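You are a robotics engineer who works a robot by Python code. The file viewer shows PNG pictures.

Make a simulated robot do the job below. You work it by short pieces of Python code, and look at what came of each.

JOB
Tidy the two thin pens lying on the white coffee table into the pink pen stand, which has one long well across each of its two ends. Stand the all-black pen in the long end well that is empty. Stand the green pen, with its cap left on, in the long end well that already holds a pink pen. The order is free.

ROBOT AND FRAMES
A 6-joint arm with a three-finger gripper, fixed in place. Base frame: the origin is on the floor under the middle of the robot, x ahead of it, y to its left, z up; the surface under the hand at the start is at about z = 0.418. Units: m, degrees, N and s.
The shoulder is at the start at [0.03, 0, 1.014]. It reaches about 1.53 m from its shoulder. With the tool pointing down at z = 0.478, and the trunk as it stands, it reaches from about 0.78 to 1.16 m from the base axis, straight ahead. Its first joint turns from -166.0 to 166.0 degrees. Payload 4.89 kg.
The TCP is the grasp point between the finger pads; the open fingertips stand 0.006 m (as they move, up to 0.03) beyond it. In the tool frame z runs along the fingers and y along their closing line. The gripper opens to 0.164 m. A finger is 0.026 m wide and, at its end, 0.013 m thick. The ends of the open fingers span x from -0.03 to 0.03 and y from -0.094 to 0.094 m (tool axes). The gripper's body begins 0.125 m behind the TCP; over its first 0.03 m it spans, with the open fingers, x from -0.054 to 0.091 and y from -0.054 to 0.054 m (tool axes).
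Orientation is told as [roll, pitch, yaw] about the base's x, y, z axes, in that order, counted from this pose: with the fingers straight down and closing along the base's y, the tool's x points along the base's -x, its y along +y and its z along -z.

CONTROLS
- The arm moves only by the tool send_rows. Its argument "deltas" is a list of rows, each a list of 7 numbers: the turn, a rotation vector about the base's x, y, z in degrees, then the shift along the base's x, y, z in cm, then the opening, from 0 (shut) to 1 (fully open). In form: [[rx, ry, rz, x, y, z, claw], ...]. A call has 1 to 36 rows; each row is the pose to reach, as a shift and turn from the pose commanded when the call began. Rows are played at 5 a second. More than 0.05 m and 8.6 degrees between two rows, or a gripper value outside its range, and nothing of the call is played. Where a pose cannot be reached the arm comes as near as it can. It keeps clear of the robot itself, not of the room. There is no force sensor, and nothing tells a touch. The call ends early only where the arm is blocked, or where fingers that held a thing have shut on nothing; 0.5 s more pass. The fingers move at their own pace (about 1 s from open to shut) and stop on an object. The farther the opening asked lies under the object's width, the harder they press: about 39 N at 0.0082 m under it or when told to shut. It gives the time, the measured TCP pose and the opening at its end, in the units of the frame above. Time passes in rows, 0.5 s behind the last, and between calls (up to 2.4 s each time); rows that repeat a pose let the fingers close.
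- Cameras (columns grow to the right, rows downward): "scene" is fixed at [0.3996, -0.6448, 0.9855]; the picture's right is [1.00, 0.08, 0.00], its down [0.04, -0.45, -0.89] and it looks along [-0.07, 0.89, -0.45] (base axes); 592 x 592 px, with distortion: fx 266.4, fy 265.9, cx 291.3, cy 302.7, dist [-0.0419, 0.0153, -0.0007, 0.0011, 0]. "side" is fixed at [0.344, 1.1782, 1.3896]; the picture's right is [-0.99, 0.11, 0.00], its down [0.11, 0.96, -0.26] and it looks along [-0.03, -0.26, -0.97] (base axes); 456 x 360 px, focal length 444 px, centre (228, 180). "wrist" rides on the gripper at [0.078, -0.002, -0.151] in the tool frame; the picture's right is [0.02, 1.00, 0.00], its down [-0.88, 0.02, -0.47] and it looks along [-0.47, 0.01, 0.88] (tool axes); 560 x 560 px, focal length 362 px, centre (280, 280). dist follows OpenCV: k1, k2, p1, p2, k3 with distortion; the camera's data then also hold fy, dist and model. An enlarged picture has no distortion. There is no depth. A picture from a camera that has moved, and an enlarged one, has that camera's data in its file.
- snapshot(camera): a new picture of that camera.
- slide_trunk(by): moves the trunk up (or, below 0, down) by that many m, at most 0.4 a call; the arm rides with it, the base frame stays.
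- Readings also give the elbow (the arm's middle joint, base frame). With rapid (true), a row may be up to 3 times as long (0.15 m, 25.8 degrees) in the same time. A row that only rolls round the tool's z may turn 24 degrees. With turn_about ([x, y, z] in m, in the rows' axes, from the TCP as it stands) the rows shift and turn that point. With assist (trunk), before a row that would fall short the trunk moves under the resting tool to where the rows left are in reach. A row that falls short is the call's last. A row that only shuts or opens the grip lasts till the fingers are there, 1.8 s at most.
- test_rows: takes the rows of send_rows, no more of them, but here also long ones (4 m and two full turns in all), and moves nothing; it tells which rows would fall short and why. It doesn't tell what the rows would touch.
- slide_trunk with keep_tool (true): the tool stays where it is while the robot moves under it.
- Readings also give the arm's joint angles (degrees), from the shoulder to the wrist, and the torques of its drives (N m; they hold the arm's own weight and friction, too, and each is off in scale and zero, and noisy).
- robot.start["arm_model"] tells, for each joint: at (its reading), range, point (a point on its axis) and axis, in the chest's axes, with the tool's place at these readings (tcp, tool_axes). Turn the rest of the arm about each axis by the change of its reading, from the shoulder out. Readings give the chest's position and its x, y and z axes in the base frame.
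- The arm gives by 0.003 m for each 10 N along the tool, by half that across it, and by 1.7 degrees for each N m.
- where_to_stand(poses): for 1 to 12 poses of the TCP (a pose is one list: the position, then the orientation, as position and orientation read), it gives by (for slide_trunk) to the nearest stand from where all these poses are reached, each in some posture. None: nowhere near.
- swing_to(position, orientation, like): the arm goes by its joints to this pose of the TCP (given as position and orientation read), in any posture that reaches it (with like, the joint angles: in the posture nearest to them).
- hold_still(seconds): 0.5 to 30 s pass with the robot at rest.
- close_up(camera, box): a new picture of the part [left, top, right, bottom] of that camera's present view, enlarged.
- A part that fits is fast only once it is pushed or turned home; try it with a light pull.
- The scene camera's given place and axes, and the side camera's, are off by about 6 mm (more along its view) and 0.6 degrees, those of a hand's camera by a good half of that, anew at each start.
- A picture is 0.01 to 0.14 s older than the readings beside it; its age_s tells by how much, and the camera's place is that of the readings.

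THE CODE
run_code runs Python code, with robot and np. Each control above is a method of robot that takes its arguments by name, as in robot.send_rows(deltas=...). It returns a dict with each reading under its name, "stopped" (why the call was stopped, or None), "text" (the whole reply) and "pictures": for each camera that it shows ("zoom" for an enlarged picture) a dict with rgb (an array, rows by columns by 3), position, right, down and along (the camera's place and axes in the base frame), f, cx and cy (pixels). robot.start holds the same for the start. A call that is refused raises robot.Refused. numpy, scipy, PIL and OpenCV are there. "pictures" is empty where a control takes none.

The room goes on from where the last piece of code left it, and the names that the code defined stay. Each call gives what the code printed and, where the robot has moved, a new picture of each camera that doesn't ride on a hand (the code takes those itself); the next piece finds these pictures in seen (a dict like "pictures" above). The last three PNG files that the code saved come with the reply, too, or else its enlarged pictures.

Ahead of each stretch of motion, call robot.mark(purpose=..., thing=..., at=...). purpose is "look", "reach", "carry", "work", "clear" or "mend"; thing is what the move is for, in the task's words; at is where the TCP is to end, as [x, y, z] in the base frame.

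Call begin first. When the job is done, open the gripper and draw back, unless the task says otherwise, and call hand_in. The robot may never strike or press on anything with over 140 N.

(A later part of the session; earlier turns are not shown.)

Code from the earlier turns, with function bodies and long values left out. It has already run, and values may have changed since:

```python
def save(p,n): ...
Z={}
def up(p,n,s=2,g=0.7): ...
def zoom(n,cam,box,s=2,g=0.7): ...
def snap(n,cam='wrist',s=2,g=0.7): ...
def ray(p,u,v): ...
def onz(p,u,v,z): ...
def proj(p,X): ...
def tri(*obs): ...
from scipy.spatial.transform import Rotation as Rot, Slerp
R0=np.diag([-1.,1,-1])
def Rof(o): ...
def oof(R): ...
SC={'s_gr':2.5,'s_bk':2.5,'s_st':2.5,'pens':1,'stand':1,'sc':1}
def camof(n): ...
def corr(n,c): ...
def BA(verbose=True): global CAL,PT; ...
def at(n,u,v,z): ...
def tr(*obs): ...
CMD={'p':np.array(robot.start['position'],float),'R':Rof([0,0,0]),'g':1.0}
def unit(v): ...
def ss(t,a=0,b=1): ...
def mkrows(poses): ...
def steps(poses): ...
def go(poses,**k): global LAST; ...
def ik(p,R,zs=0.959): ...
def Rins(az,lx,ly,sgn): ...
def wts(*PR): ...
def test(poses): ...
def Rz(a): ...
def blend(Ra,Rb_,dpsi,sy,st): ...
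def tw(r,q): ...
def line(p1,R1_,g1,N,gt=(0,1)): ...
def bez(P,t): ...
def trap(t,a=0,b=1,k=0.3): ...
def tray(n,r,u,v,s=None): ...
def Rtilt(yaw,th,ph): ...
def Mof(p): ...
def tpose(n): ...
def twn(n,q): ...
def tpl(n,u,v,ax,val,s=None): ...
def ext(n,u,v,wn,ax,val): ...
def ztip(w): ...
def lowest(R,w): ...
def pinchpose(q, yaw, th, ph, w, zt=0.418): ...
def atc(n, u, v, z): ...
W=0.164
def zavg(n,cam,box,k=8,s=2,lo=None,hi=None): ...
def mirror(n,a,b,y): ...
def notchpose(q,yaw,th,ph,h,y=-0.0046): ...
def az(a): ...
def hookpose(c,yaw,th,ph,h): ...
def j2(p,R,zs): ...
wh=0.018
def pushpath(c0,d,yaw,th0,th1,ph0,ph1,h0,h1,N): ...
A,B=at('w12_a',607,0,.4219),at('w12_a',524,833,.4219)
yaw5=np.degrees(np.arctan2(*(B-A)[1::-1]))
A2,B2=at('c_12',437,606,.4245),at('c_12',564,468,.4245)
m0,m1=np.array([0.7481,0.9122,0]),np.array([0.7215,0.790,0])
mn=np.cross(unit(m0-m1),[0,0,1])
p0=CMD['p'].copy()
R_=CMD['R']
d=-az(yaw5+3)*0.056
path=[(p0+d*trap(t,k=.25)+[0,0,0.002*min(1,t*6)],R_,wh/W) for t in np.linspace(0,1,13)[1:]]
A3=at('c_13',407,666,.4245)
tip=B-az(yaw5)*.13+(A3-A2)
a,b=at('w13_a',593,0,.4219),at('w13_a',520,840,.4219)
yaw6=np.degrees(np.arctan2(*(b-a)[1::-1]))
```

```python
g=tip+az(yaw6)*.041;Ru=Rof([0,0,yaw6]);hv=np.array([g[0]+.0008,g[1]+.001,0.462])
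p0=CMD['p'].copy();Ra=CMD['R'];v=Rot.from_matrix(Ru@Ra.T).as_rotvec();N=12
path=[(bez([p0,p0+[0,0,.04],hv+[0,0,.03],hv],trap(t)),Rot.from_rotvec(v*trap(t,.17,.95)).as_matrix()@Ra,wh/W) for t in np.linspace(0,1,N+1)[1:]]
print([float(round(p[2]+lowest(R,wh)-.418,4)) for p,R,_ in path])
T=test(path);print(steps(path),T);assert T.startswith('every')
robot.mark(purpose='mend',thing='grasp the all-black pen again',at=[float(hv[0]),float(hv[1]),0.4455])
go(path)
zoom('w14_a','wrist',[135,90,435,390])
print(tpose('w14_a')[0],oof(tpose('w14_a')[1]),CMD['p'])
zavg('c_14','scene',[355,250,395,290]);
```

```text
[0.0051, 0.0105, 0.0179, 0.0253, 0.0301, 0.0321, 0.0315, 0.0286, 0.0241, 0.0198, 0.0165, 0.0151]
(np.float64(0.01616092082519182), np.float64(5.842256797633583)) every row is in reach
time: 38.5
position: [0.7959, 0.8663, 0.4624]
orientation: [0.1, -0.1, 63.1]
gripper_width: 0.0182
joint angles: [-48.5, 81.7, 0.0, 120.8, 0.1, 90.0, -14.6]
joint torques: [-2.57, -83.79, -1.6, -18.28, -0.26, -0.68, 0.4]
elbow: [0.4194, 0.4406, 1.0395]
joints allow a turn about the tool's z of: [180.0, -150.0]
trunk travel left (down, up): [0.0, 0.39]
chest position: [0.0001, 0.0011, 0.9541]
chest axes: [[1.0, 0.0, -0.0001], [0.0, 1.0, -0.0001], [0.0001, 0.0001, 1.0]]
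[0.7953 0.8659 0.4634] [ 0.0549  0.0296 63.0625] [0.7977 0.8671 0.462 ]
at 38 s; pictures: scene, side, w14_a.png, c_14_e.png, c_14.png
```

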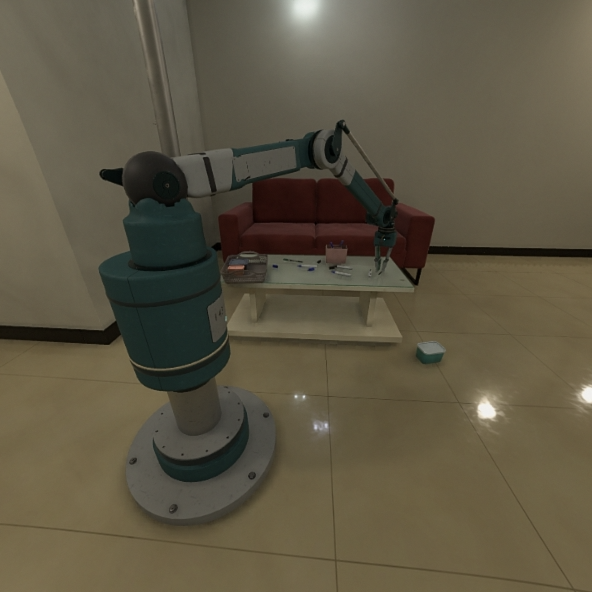

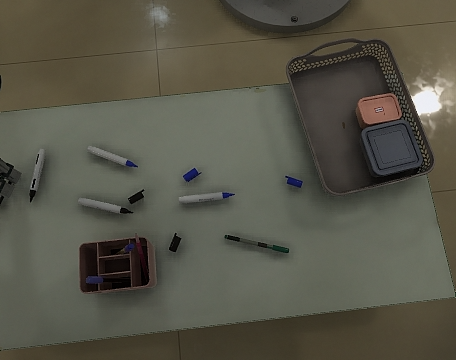

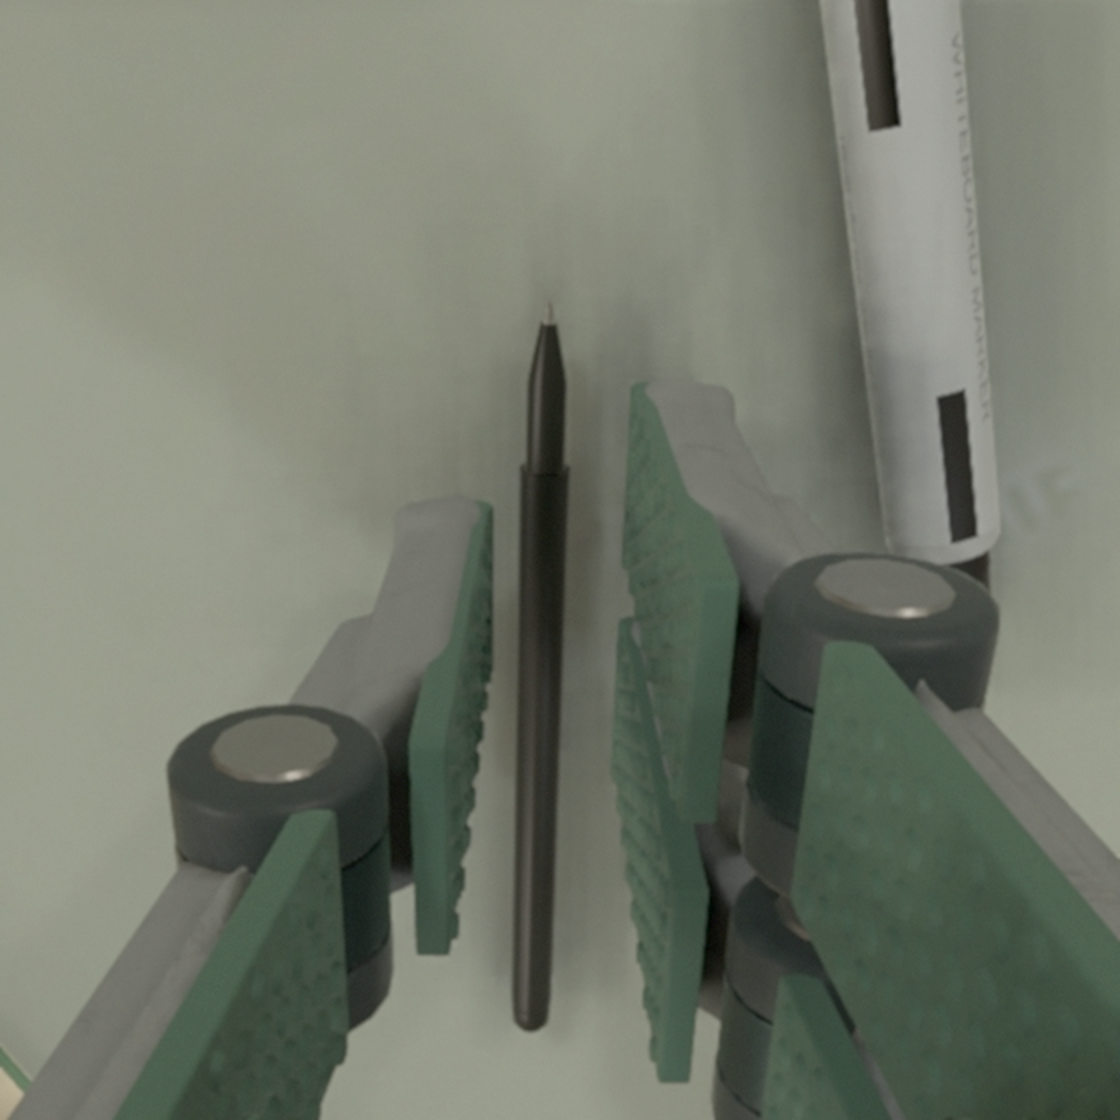

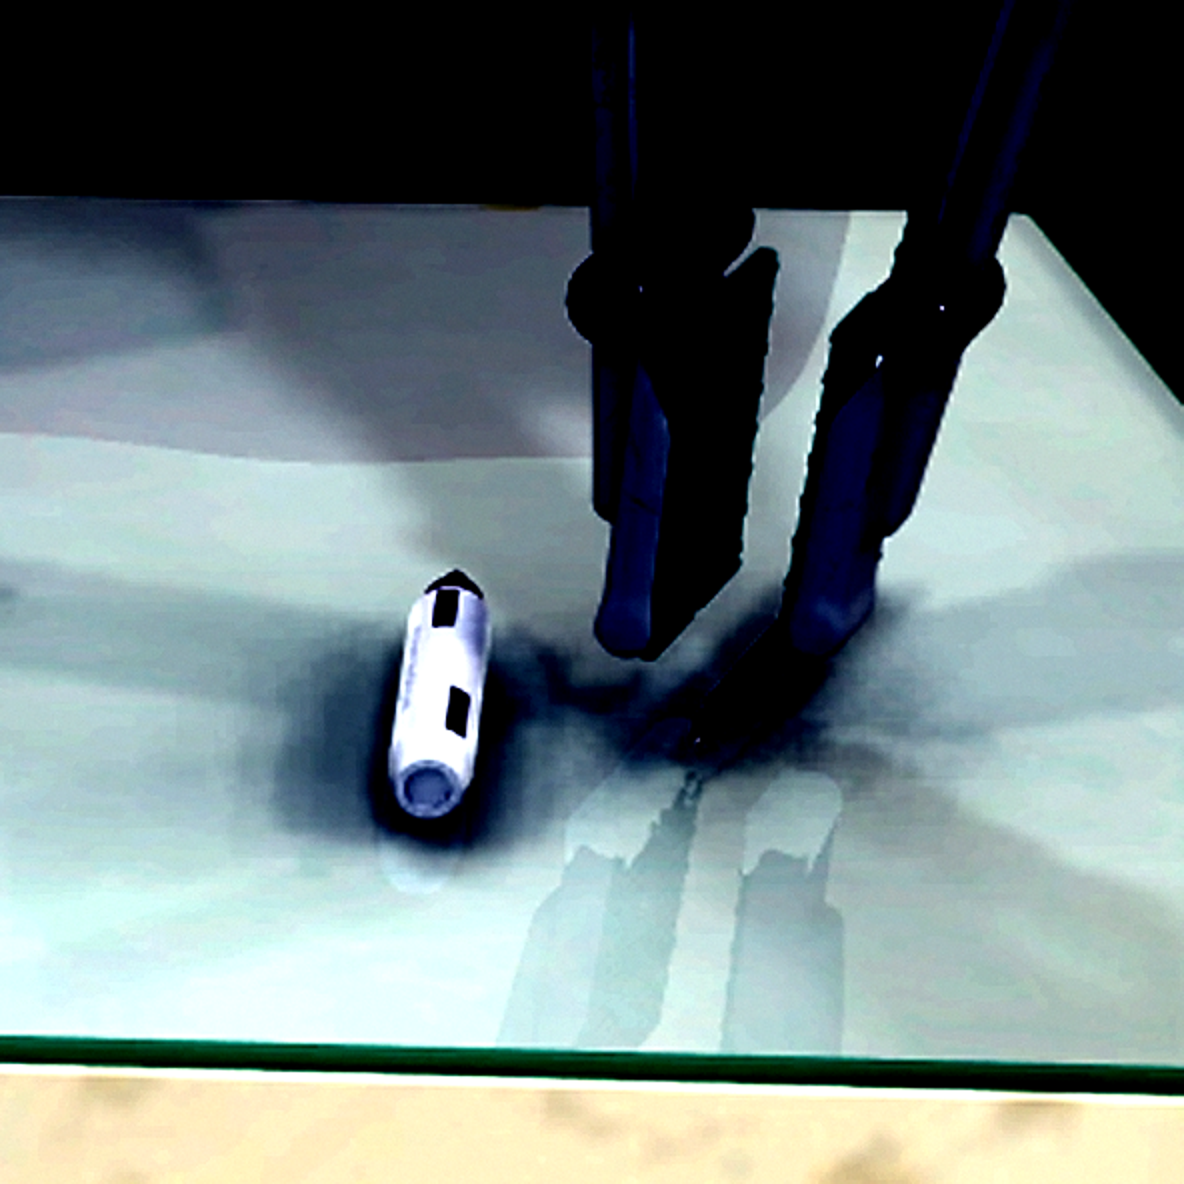

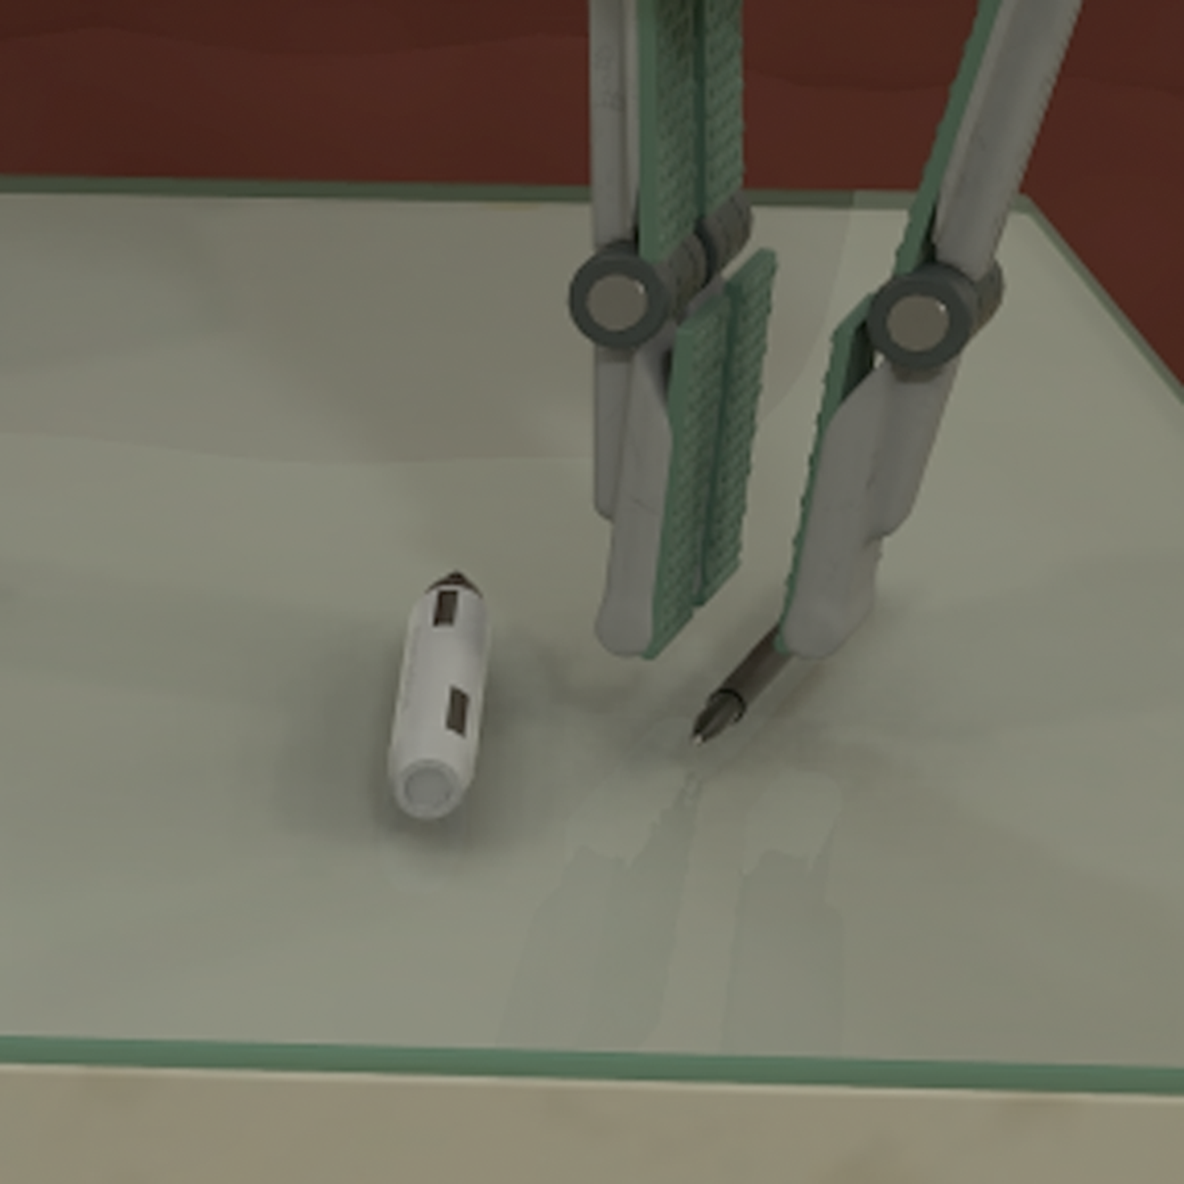

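```python
a,sh,c=atc('w14_a',549,301,.4219),atc('w14_a',544,469,.4219),atc('w14_a',531,1024,.4219)
bd=unit(c-a);yaw6=np.degrees(np.arctan2(bd[1],bd[0]));g=sh+bd*.018;print(a,sh,c,np.linalg.norm(c-a),yaw6,g,CMD['R'].T@(g-CMD['p']))
print('pads',tpl('w14_a',631,385,0,.03),tpl('w14_a',493,505,0,.013))
Ru=Rof([0,0,yaw6]);pu=np.array([g[0],g[1],0.4447]);print(j2(pu,Ru,.9542))
path=line(pu,Ru,wh/W,4)+[(pu,Ru,0.0033/W)]
T=test(path);print(T);assert T.startswith('every')
go(path)
zoom('w15_a','wrist',[135,90,435,390])
zoom('c_15','scene',[355,250,395,290],s=1.5)
print(tpose('w15_a')[0],CMD['p'])
```

```text
[0.7819 0.8312 0.4219] [0.7929 0.8525 0.4219] [0.8407 0.9464 0.4219] 0.12936594466778883 62.96845485341584 [0.8011 0.8685 0.4219] [-0.0028 -0.0024  0.0401]
pads [0.03   0.0091 0.0319] [ 0.013  -0.0094  0.0305]
83.78
every row is in reach
time: 40.6
position: [0.8006, 0.8675, 0.4452]
orientation: [0.1, 0.0, 63.1]
gripper_width: 0.0076
joint angles: [-48.4, 83.4, 0.0, 120.6, 0.1, 90.0, -14.7]
joint torques: [0.36, -85.62, -1.4, -17.52, -0.41, -0.53, 0.21]
elbow: [0.4224, 0.4393, 1.0227]
joints allow a turn about the tool's z of: [180.0, -150.0]
trunk travel left (down, up): [0.0, 0.39]
chest position: [0.0001, 0.0011, 0.9541]
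chest axes: [[1.0, 0.0, 0.0], [0.0, 1.0, 0.0], [0.0, 0.0, 1.0]]
[0.8    0.867  0.4474] [0.8011 0.8685 0.4447]
at 41 s; pictures: scene, side, w15_a.png, c_15.png
```

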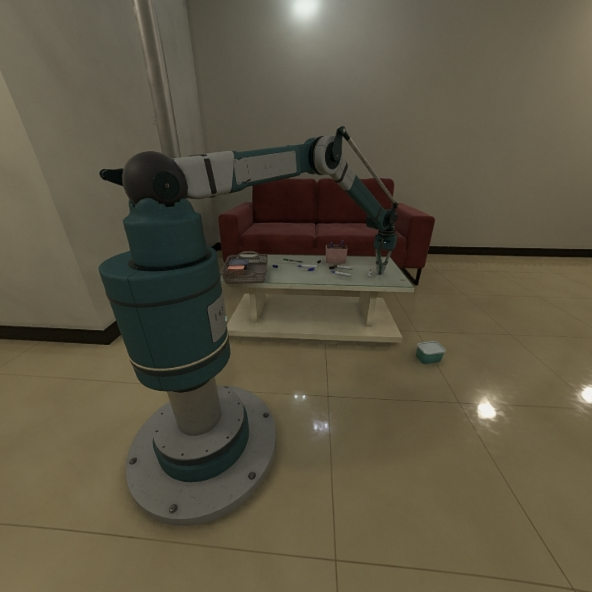

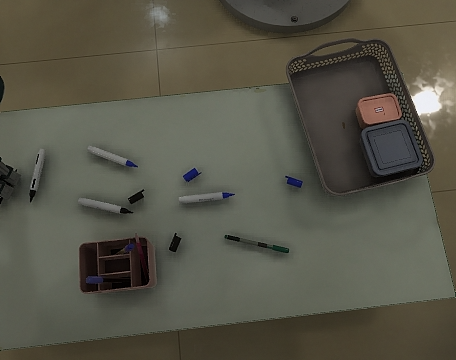

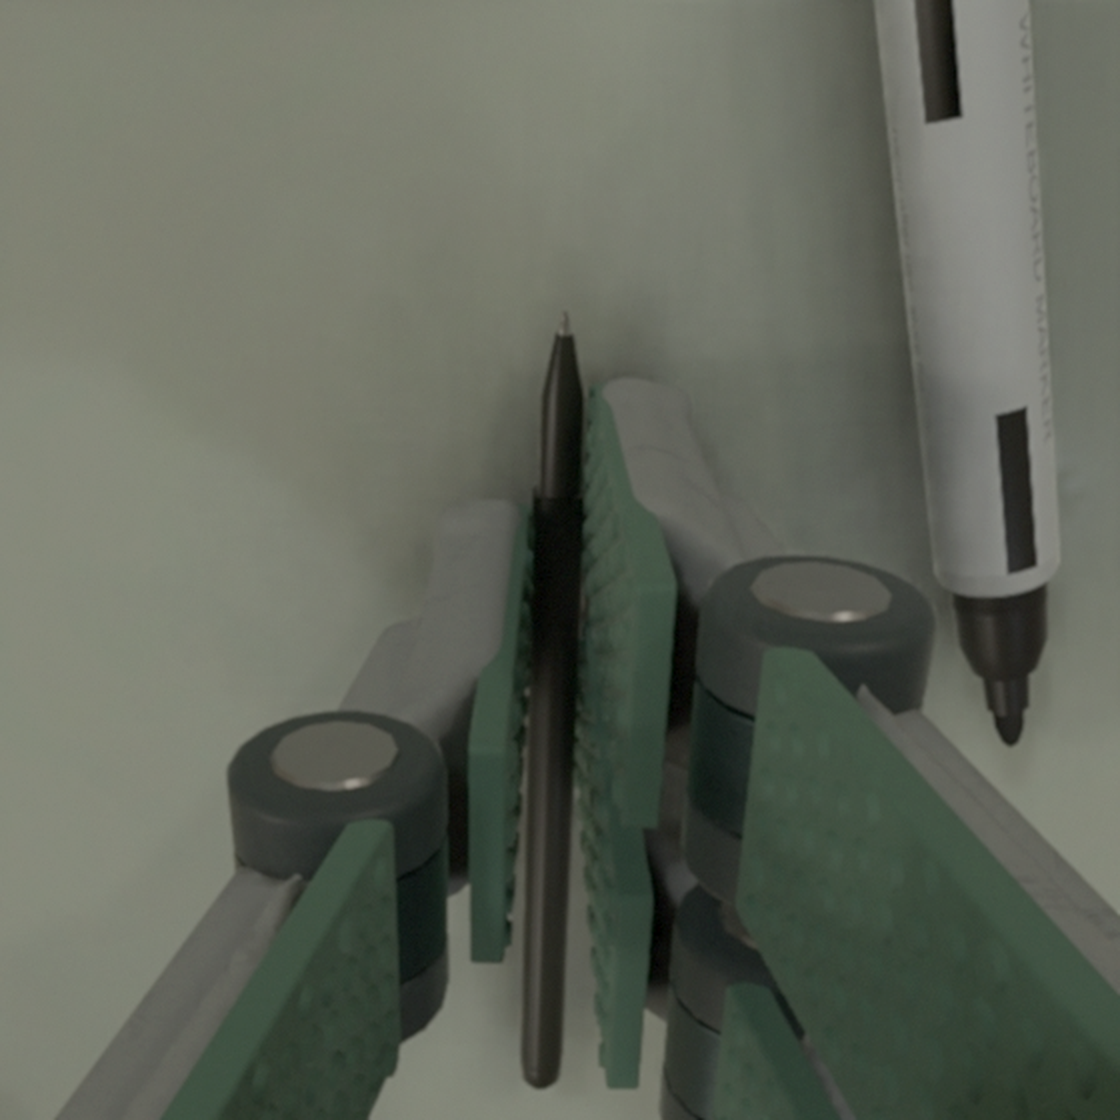

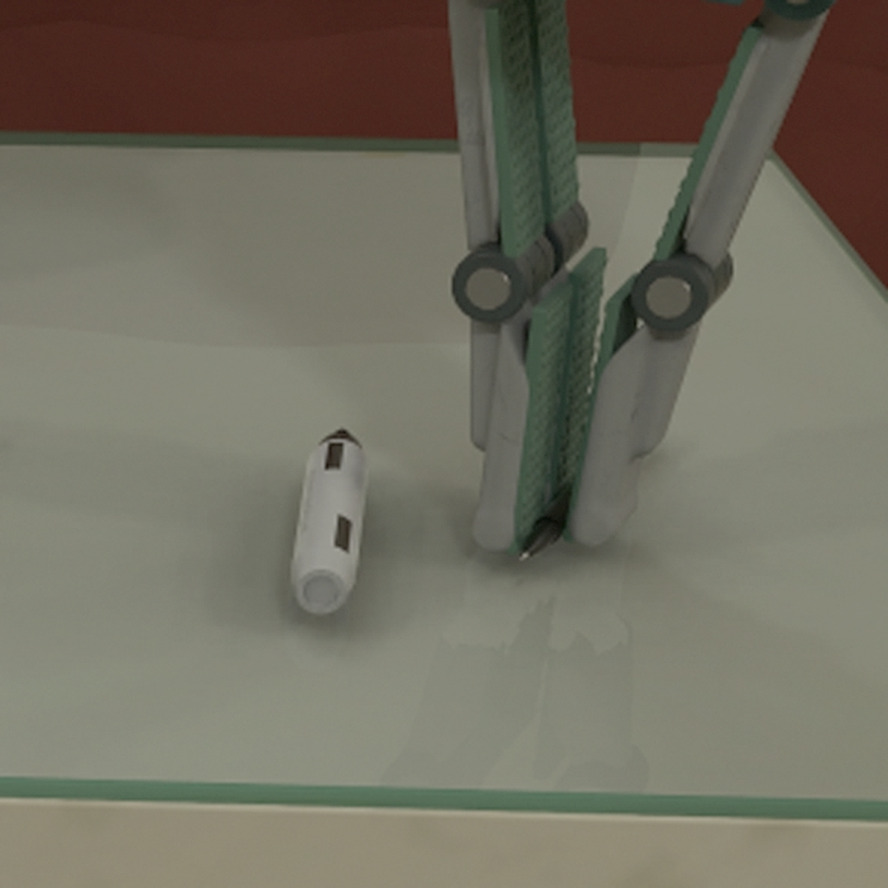

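```python
import cv2
for z in (.022,.024,.026):
    a,b=tpl('w15_a',564,312,2,z),tpl('w15_a',540,1081,2,z);print(z,a,b,np.linalg.norm(a-b))
def pens(tag):
    out=[]
    for k,box in (('t',[240,160,334,254]),('e',[233,320,327,414])):
        p=robot.close_up(camera='wrist',box=box)['pictures']['zoom'];Z['w'+tag+k]=p;out.append(np.asarray(p['rgb']))
    return np.hstack(out)
I0=pens('15')
Rb=Rins(93,4,0.5,1);pb=np.array([0.6015,1.078,0.555])-Rb[:,2]*0.024;print(ik(pb,Rb,.9542))
robot.mark(purpose='carry',thing='all-black pen to the empty long end well',at=[float(x) for x in pb])
go(line(CMD['p']+[-0.004,0,0.032],CMD['R'],CMD['g'],4))
I1=pens('16')
up({'rgb':np.vstack([I0,I1])},'cmp.png',1.1)
```

```text
0.022 [ 0.0416 -0.0004  0.022 ] [-0.0867 -0.0005  0.022 ] 0.12830059276287695
0.024 [ 0.0412 -0.0004  0.024 ] [-0.0886 -0.0005  0.024 ] 0.12980091504612676
0.026 [ 0.0407 -0.0004  0.026 ] [-0.0906 -0.0004  0.026 ] 0.1313012373293766
(array([-52.2,  82.5, 150.3,  89.6,  40.9,  94.4]), array([0.618, 0.757, 0.557]))
time: 41.8
position: [0.7971, 0.8676, 0.4774]
orientation: [0.0, -0.1, 63.1]
gripper_width: 0.0076
joint angles: [-48.5, 80.7, 0.0, 120.3, 0.0, 90.0, -14.5]
joint torques: [-0.65, -84.16, -1.9, -18.11, -0.21, -0.5, 0.58]
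elbow: [0.4164, 0.4399, 1.0523]
joints allow a turn about the tool's z of: [180.0, -150.0]
trunk travel left (down, up): [0.0, 0.39]
chest position: [0.0001, 0.0011, 0.9541]
chest axes: [[1.0, 0.0, 0.0], [0.0, 1.0, 0.0], [0.0, 0.0, 1.0]]
at 42 s; pictures: scene, side, cmp.png
```

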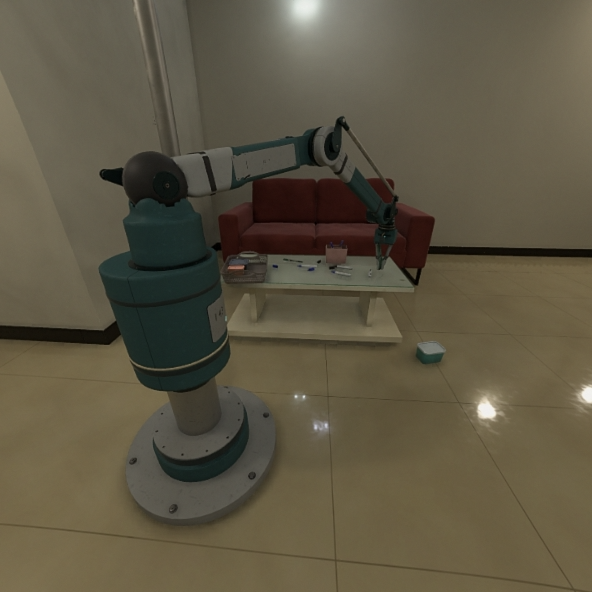

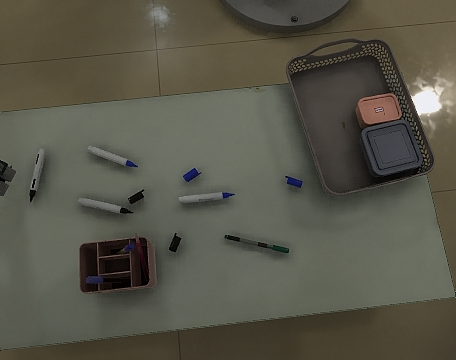

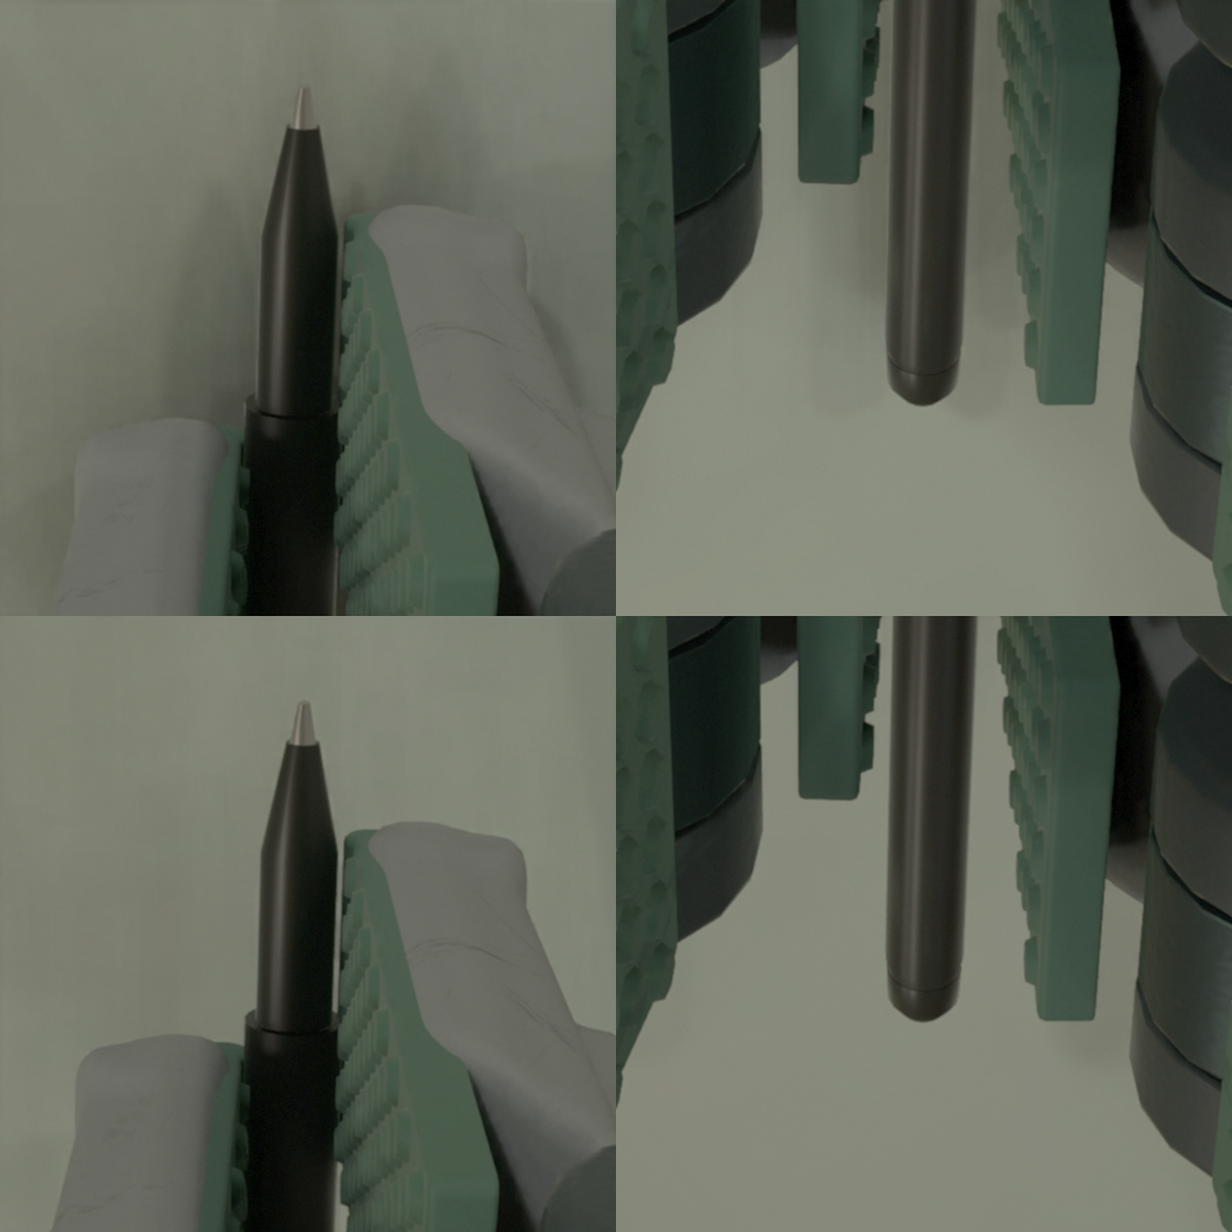

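```python
Rb=Rins(93,4,1.0,1);pb=np.array([0.6015,1.077,0.555])-Rb[:,2]*0.024
hb=pb+[0.003,0,0.073]
p0=CMD['p'].copy();Ra=CMD['R'];v=Rot.from_matrix(Rb@Ra.T).as_rotvec();print(np.degrees(v),np.degrees(np.linalg.norm(v)));N=26
path=[(bez([p0,p0+[-0.03,0.02,0.13],hb+[0.05,-0.06,0.04],hb],trap(t,k=.25)),Rot.from_rotvec(v*trap(t,0,1,.22)).as_matrix()@Ra,CMD['g']) for t in np.linspace(0,1,N+1)[1:]]
for p,R,_ in path: print(p.round(3),'end',(p+R@[-.089,0,.024]).round(3),*ik(p,R,.9542))
print(steps(path),test(path+[(pb,Rb,0)]))
```

```text
[  19.8871  113.1955 -113.5194] 161.54057361122975
[0.797 0.869 0.478] end [0.838 0.948 0.454] [-48.5  80.9 119.8   0.4  90.3 -14. ] [0.799 0.868 0.775]
[0.796 0.87  0.483] end [0.838 0.948 0.458] [-48.2  81.1 119.1   1.7  91.  -12.8] [0.806 0.868 0.78 ]
[0.794 0.871 0.49 ] end [0.838 0.947 0.464] [-47.8  81.4 117.9   3.9  92.2 -10.7] [0.816 0.866 0.786]
[0.79  0.873 0.5  ] end [0.838 0.947 0.472] [-47.2  81.9 116.4   6.9  93.8  -7.7] [0.83  0.863 0.795]
[0.786 0.877 0.513] end [0.837 0.947 0.482] [-46.4  82.6 114.5  11.   95.7  -3.7] [0.847 0.859 0.803]
[0.78  0.882 0.528] end [0.834 0.948 0.493] [-45.6  83.4 112.7  16.1  97.6   1.4] [0.865 0.853 0.811]
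[0.772 0.888 0.544] end [0.828 0.95  0.505] [-44.8  84.  111.4  21.6  99.1   7.1] [0.881 0.845 0.817]
[0.763 0.896 0.559] end [0.821 0.953 0.515] [-44.1  84.3 110.7  27.1 100.   13. ] [0.893 0.837 0.819]
[0.753 0.905 0.573] end [0.812 0.956 0.525] [-43.5  84.3 110.8  32.8 100.4  19.1] [0.901 0.827 0.818]
[0.743 0.914 0.586] end [0.802 0.961 0.532] [-43.   83.9 111.8  38.5 100.2  25.3] [0.905 0.817 0.815]
[0.732 0.924 0.597] end [0.79  0.966 0.539] [-42.7  83.1 113.4  44.1  99.3  31.6] [0.905 0.807 0.808]
[0.72  0.935 0.607] end [0.776 0.972 0.544] [-42.4  82.2 115.6  49.5  97.8  37.9] [0.901 0.797 0.799]
[0.709 0.946 0.616] end [0.762 0.979 0.548] [-42.4  81.1 118.2  54.7  95.6  44. ] [0.893 0.787 0.787]
[0.697 0.957 0.624] end [0.746 0.986 0.551] [-42.4  80.  121.2  59.6  92.7  50. ] [0.88  0.777 0.774]
[0.685 0.968 0.63 ] end [0.73  0.995 0.554] [-42.7  79.  124.3  64.2  89.1  55.8] [0.863 0.769 0.759]
[0.674 0.98  0.635] end [0.713 1.003 0.555] [-43.1  78.1 127.5  68.5  85.   61.4] [0.843 0.761 0.743]
[0.662 0.992 0.638] end [0.696 1.013 0.555] [-43.8  77.3 130.8  72.3  80.2  66.7] [0.819 0.755 0.727]
[0.651 1.003 0.64 ] end [0.678 1.023 0.554] [-44.6  76.6 134.1  75.8  75.   71.7] [0.792 0.751 0.71 ]
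[0.64  1.014 0.64 ] end [0.661 1.033 0.553] [-45.7  76.2 137.3  79.   69.2  76.6] [0.761 0.748 0.693]
[0.63  1.025 0.639] end [0.644 1.044 0.55 ] [-46.9  75.9 140.4  81.8  62.9  81.2] [0.729 0.748 0.677]
[0.622 1.034 0.637] end [0.629 1.053 0.547] [-48.2  75.8 143.2  84.3  56.7  85.5] [0.698 0.748 0.662]
[0.616 1.041 0.635] end [0.618 1.061 0.545] [-49.5  75.7 145.3  86.   51.2  88.9] [0.671 0.75  0.651]
[0.611 1.046 0.632] end [0.609 1.067 0.542] [-50.5  75.7 146.8  87.3  46.9  91.6] [0.649 0.752 0.642]
[0.608 1.05  0.63 ] end [0.603 1.072 0.541] [-51.3  75.8 147.8  88.2  43.7  93.4] [0.634 0.754 0.637]
[0.606 1.052 0.629] end [0.599 1.075 0.54 ] [-51.8  75.8 148.4  88.6  41.7  94.6] [0.625 0.756 0.633]
[0.606 1.053 0.628] end [0.598 1.075 0.539] [-52.   75.8 148.5  88.8  41.1  94.9] [0.622 0.756 0.632]
(np.float64(0.01929663396305572), np.float64(7.965511519291435)) every row is in reach
at 42 s; pictures: scene, side
```

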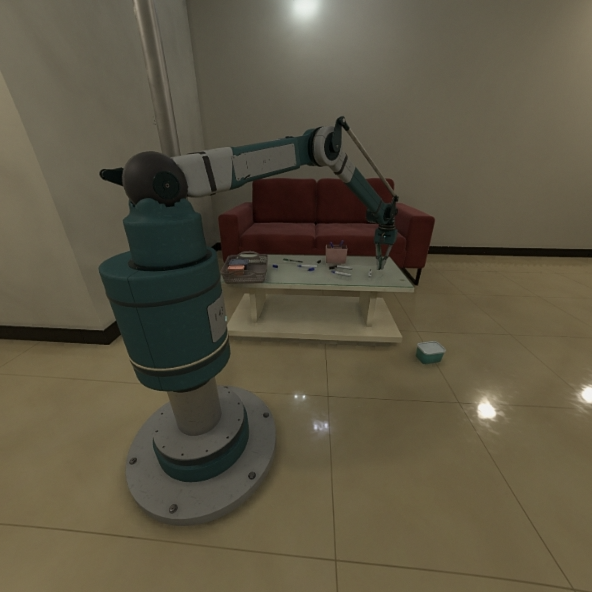

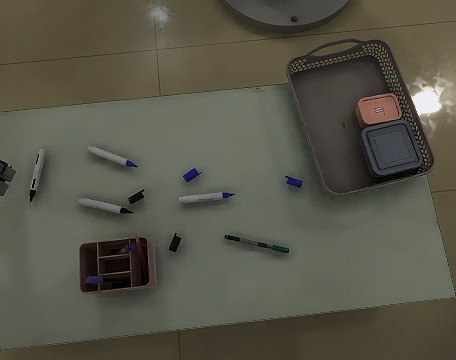

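```python
path=[(bez([p0,p0+[-0.09,0.0,0.12],hb+[0.02,-0.07,0.045],hb],trap(t,k=.25)),Rot.from_rotvec(v*trap(t,0,1,.22)).as_matrix()@Ra,CMD['g']) for t in np.linspace(0,1,N+1)[1:]]
print(max(j2(p,R,.9542) for p,R,_ in path))
T=test(path);assert T.startswith('every')
go(path)
snap('w17')
zoom('s_17','side',[40,205,165,305],s=2.5,g=0.55);SC['s_17']=2.5
zoom('c_17','scene',[315,215,365,265])
```

```text
80.86
time: 47.3
position: [0.6052, 1.0512, 0.6289]
orientation: [-78.6, 86.0, -165.8]
gripper_width: 0.0071
joint angles: [-52.0, 75.6, 0.0, 148.7, 88.8, 40.9, 94.8]
joint torques: [-0.69, -74.66, -0.91, -14.18, 1.58, -0.72, 0.22]
elbow: [0.3837, 0.4532, 1.1003]
joints allow a turn about the tool's z of: [70.0, -260.0]
trunk travel left (down, up): [0.0, 0.39]
chest position: [0.0001, 0.0011, 0.9541]
chest axes: [[1.0, 0.0, 0.0], [0.0, 1.0, 0.0001], [0.0, -0.0001, 1.0]]
at 47 s; pictures: scene, side, w17.png, s_17.png, c_17.png
```

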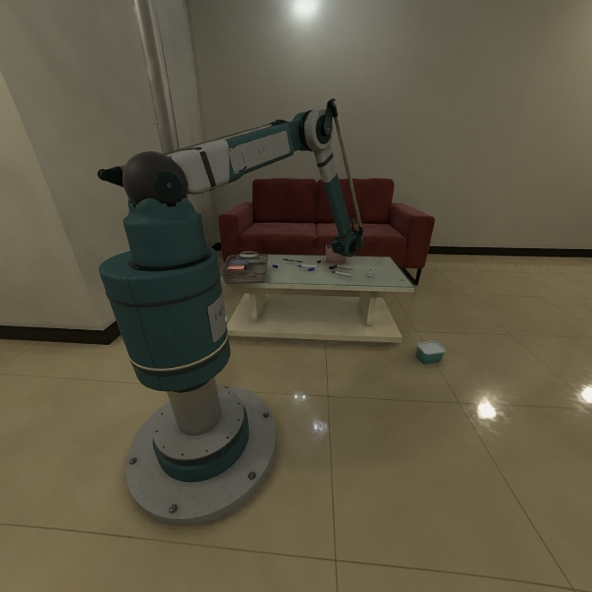

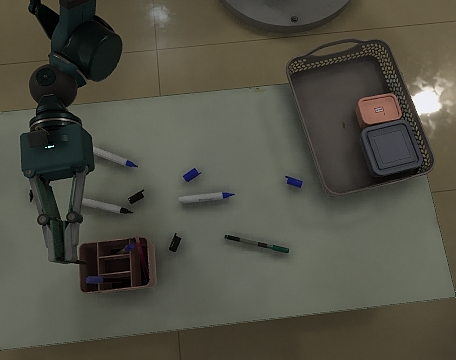

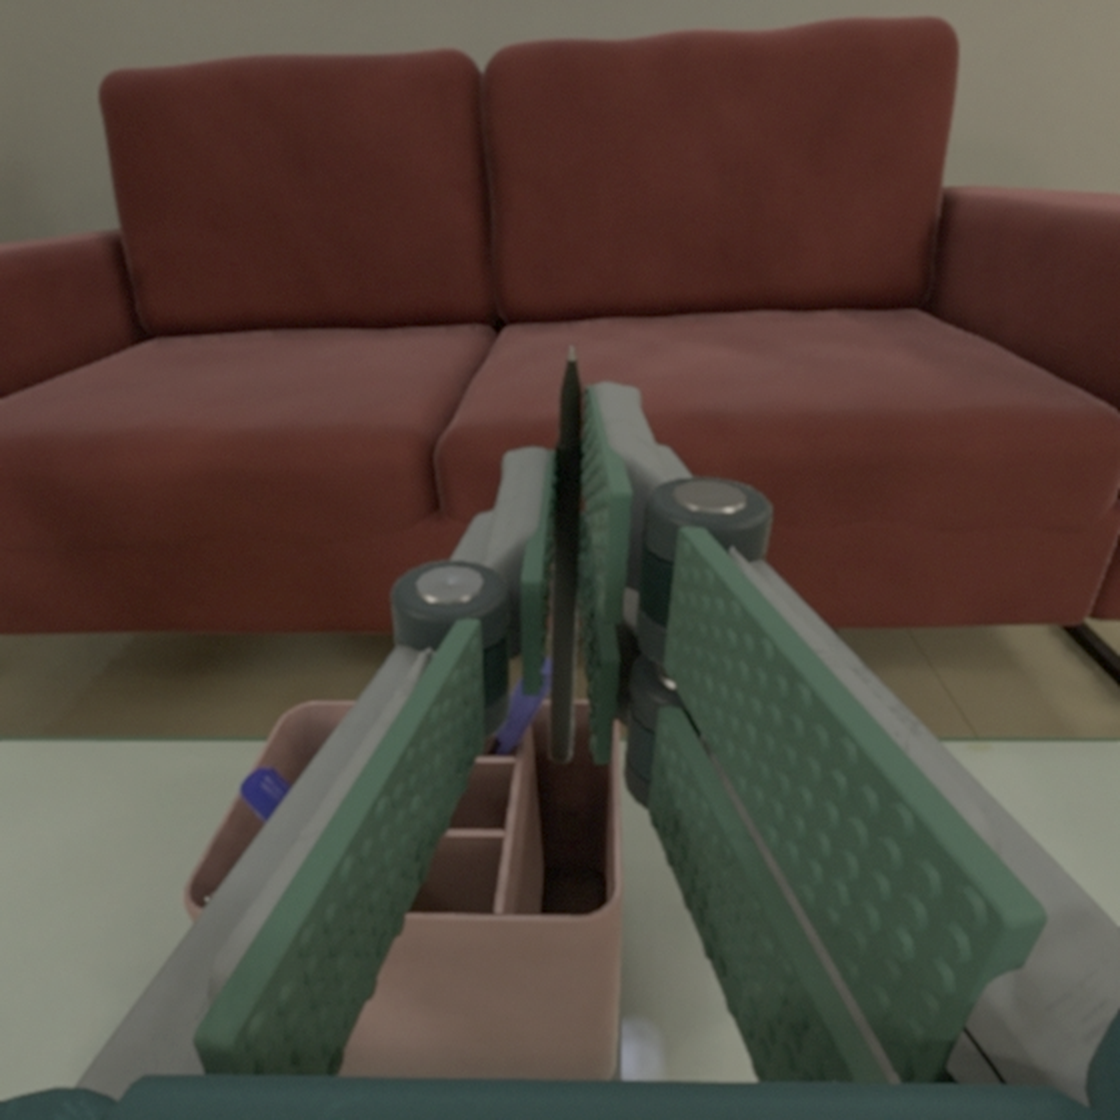

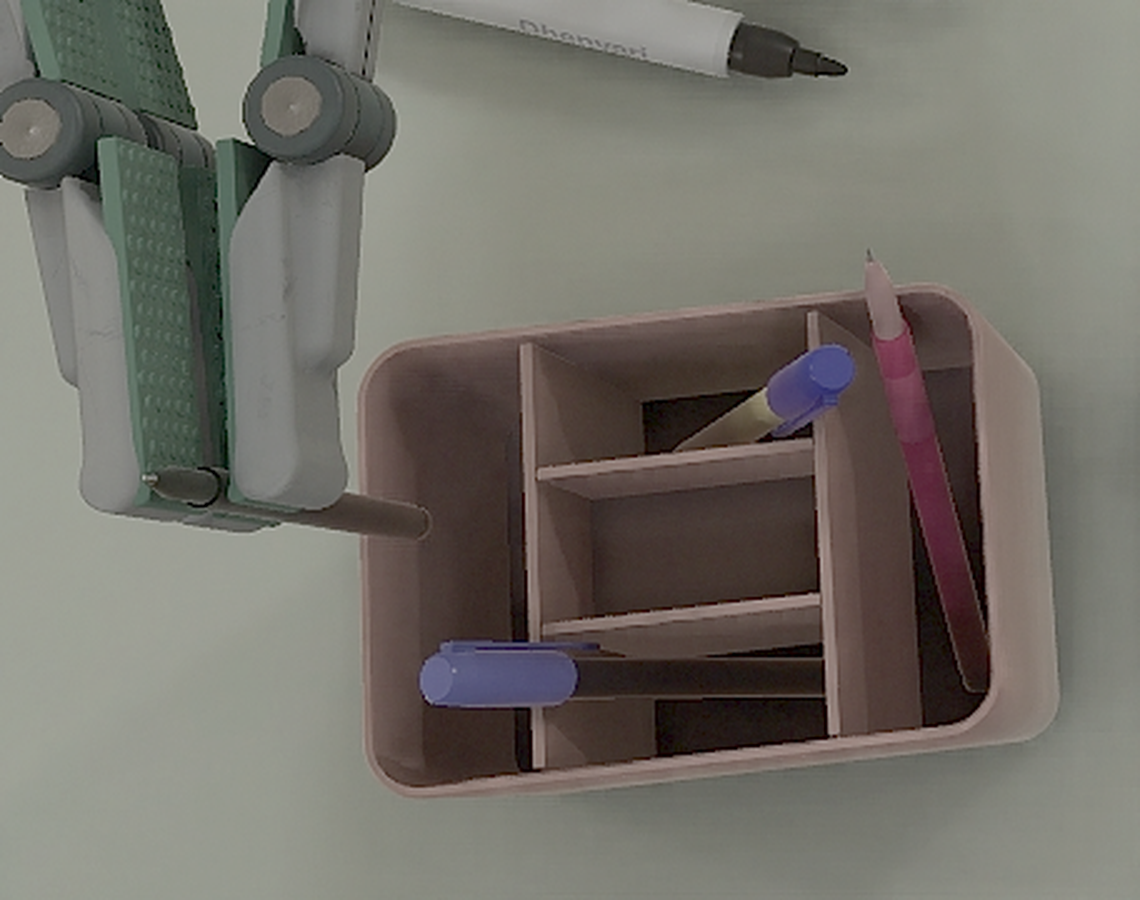

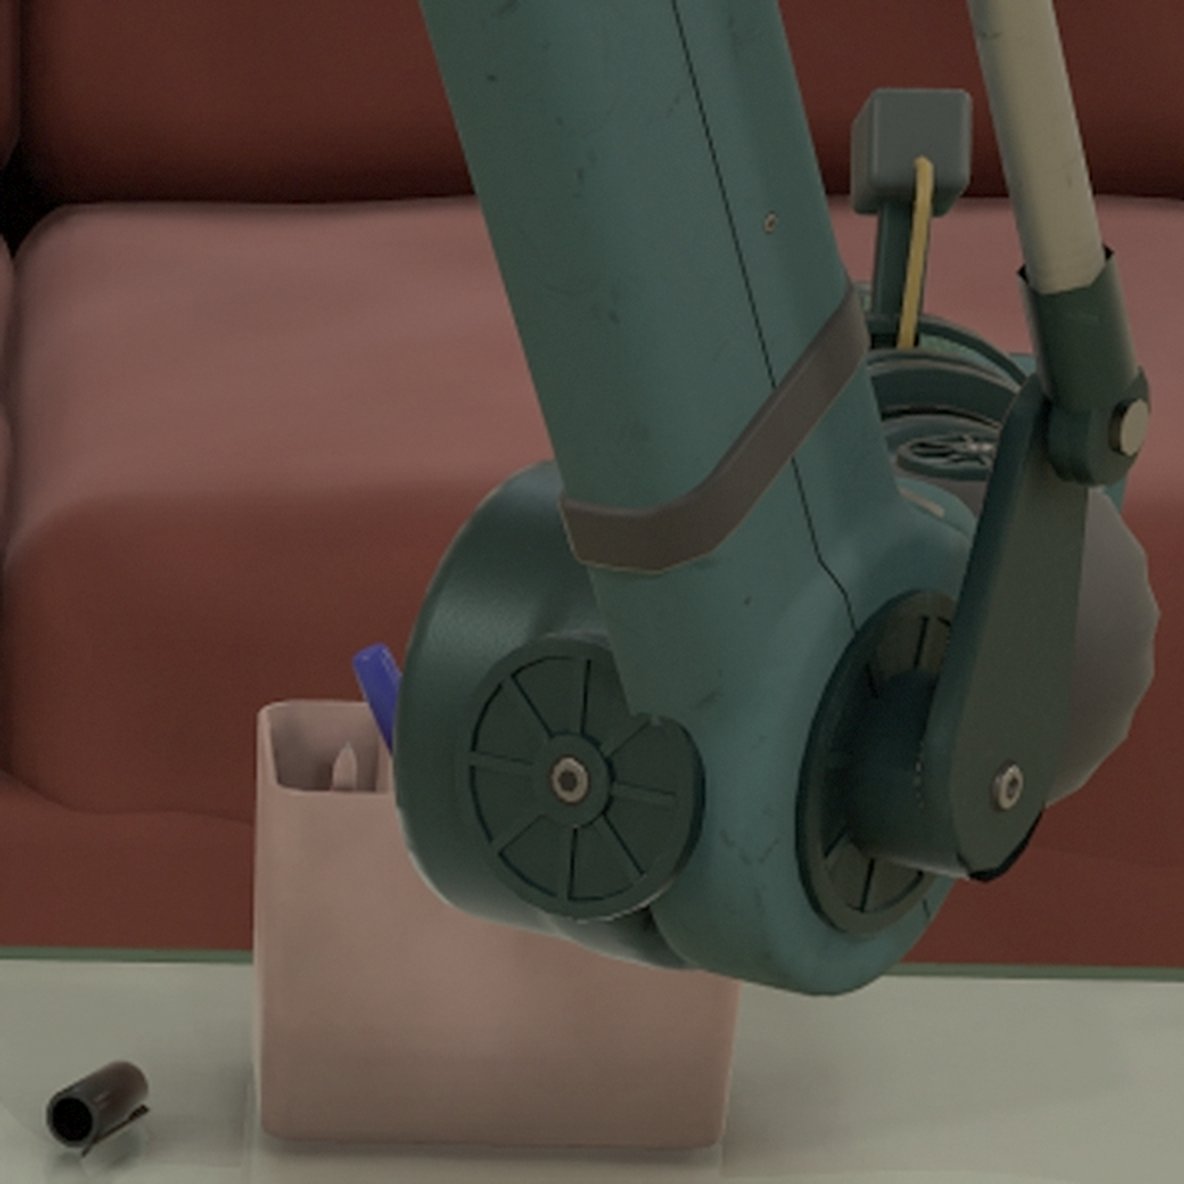

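```python
zoom('w17_a','wrist',[80,300,330,550])
e=twn('w17',[-.0886,-.0005,.024]);print('end by hand',e,'by side',at('s_17',419,523,e[2]),'cmd',CMD['p']+CMD['R']@[-.0886,-.0005,.024])
print('tip',twn('w17',[.0412,-.0005,.024]),tr(('s_17',143,479),('w17',572,347)))
print('c1',tr(('s_st',324,381),('w17',505,833)),'c2',tr(('s_st',332,604),('w17',515,760)),'ptip',tr(('s_st',798,61),('w17',207,899)))
print('rim +x',at('w17',615,820,.518),'div',at('w17',512,820,.518),'near',at('w17',550,916,.518),'far',at('w17',583,703,.518))
```

```text
end by hand [0.5982 1.0729 0.5415] by side [0.5975 1.0752 0.5415] cmd [0.5978 1.0754 0.5397]
tip [0.6069 1.0748 0.671 ] (array([0.6067, 1.0781, 0.6701]), [0.0001, 0.0001])
c1 (array([0.5797, 1.0644, 0.5165]), [0.0001, 0.0001]) c2 (array([0.5794, 1.0974, 0.5164]), [0.0, 0.0]) ptip (array([0.5026, 1.0263, 0.5339]), [0.0006, 0.0006])
rim +x [0.6159 1.0691 0.518 ] div [0.5817 1.0685 0.518 ] near [0.5968 1.0341 0.518 ] far [0.6037 1.1275 0.518 ]
at 47 s; pictures: w17_a.png
```

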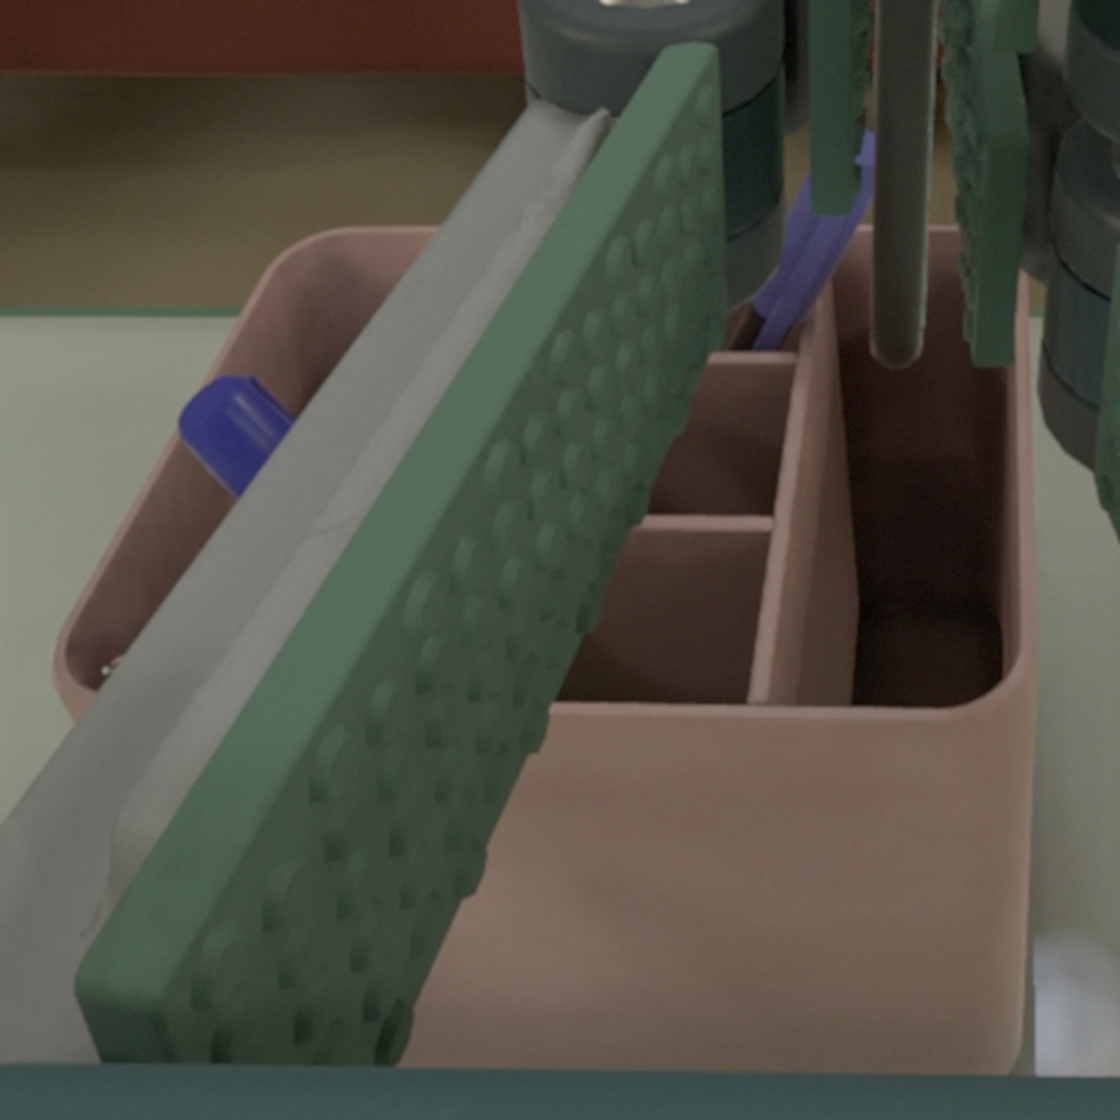

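```python
pb2=pb+[0,0.001,-0.001]
go(line(pb2,Rb,CMD['g'],7))
zoom('w18_a','wrist',[130,230,430,530],s=1.5)
assert LAST['gripper_width']>0.006 and abs(LAST['position'][2]-pb2[2])<0.003
robot.mark(purpose='clear',thing='all-black pen',at=[float(x) for x in pb2])
go([(pb2,Rb,0.026/W)])
zoom('w19_a','wrist',[130,230,430,530],s=1.5)
zoom('s_19','side',[40,205,165,305],s=2.5,g=0.55);SC['s_19']=2.5
```

```text
time: 49.0
position: [0.6017, 1.0525, 0.5549]
orientation: [-80.4, 86.2, -167.5]
gripper_width: 0.0071
joint angles: [-52.2, 82.2, 0.0, 150.4, 89.0, 40.7, 94.6]
joint torques: [0.29, -76.03, -1.73, -13.73, 1.66, -0.62, 0.25]
elbow: [0.388, 0.4655, 1.0331]
joints allow a turn about the tool's z of: [70.0, -260.0]
trunk travel left (down, up): [0.0, 0.39]
chest position: [0.0001, 0.0012, 0.9541]
chest axes: [[1.0, 0.0, 0.0], [0.0, 1.0, -0.0001], [0.0, 0.0001, 1.0]]
time: 50.0
position: [0.6016, 1.0524, 0.5552]
orientation: [-79.7, 86.1, -166.7]
gripper_width: 0.0258
joint angles: [-52.2, 82.2, 0.0, 150.4, 88.9, 40.7, 94.7]
joint torques: [-0.37, -74.23, 1.11, -13.04, 1.78, -0.67, 0.24]
elbow: [0.388, 0.4655, 1.0331]
joints allow a turn about the tool's z of: [70.0, -260.0]
trunk travel left (down, up): [0.0, 0.39]
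chest position: [0.0001, 0.0011, 0.9541]
chest axes: [[1.0, 0.0, 0.0], [0.0, 1.0, 0.0], [0.0, 0.0, 1.0]]
at 50 s; pictures: scene, side, w18_a.png, w19_a.png, s_19.png
```

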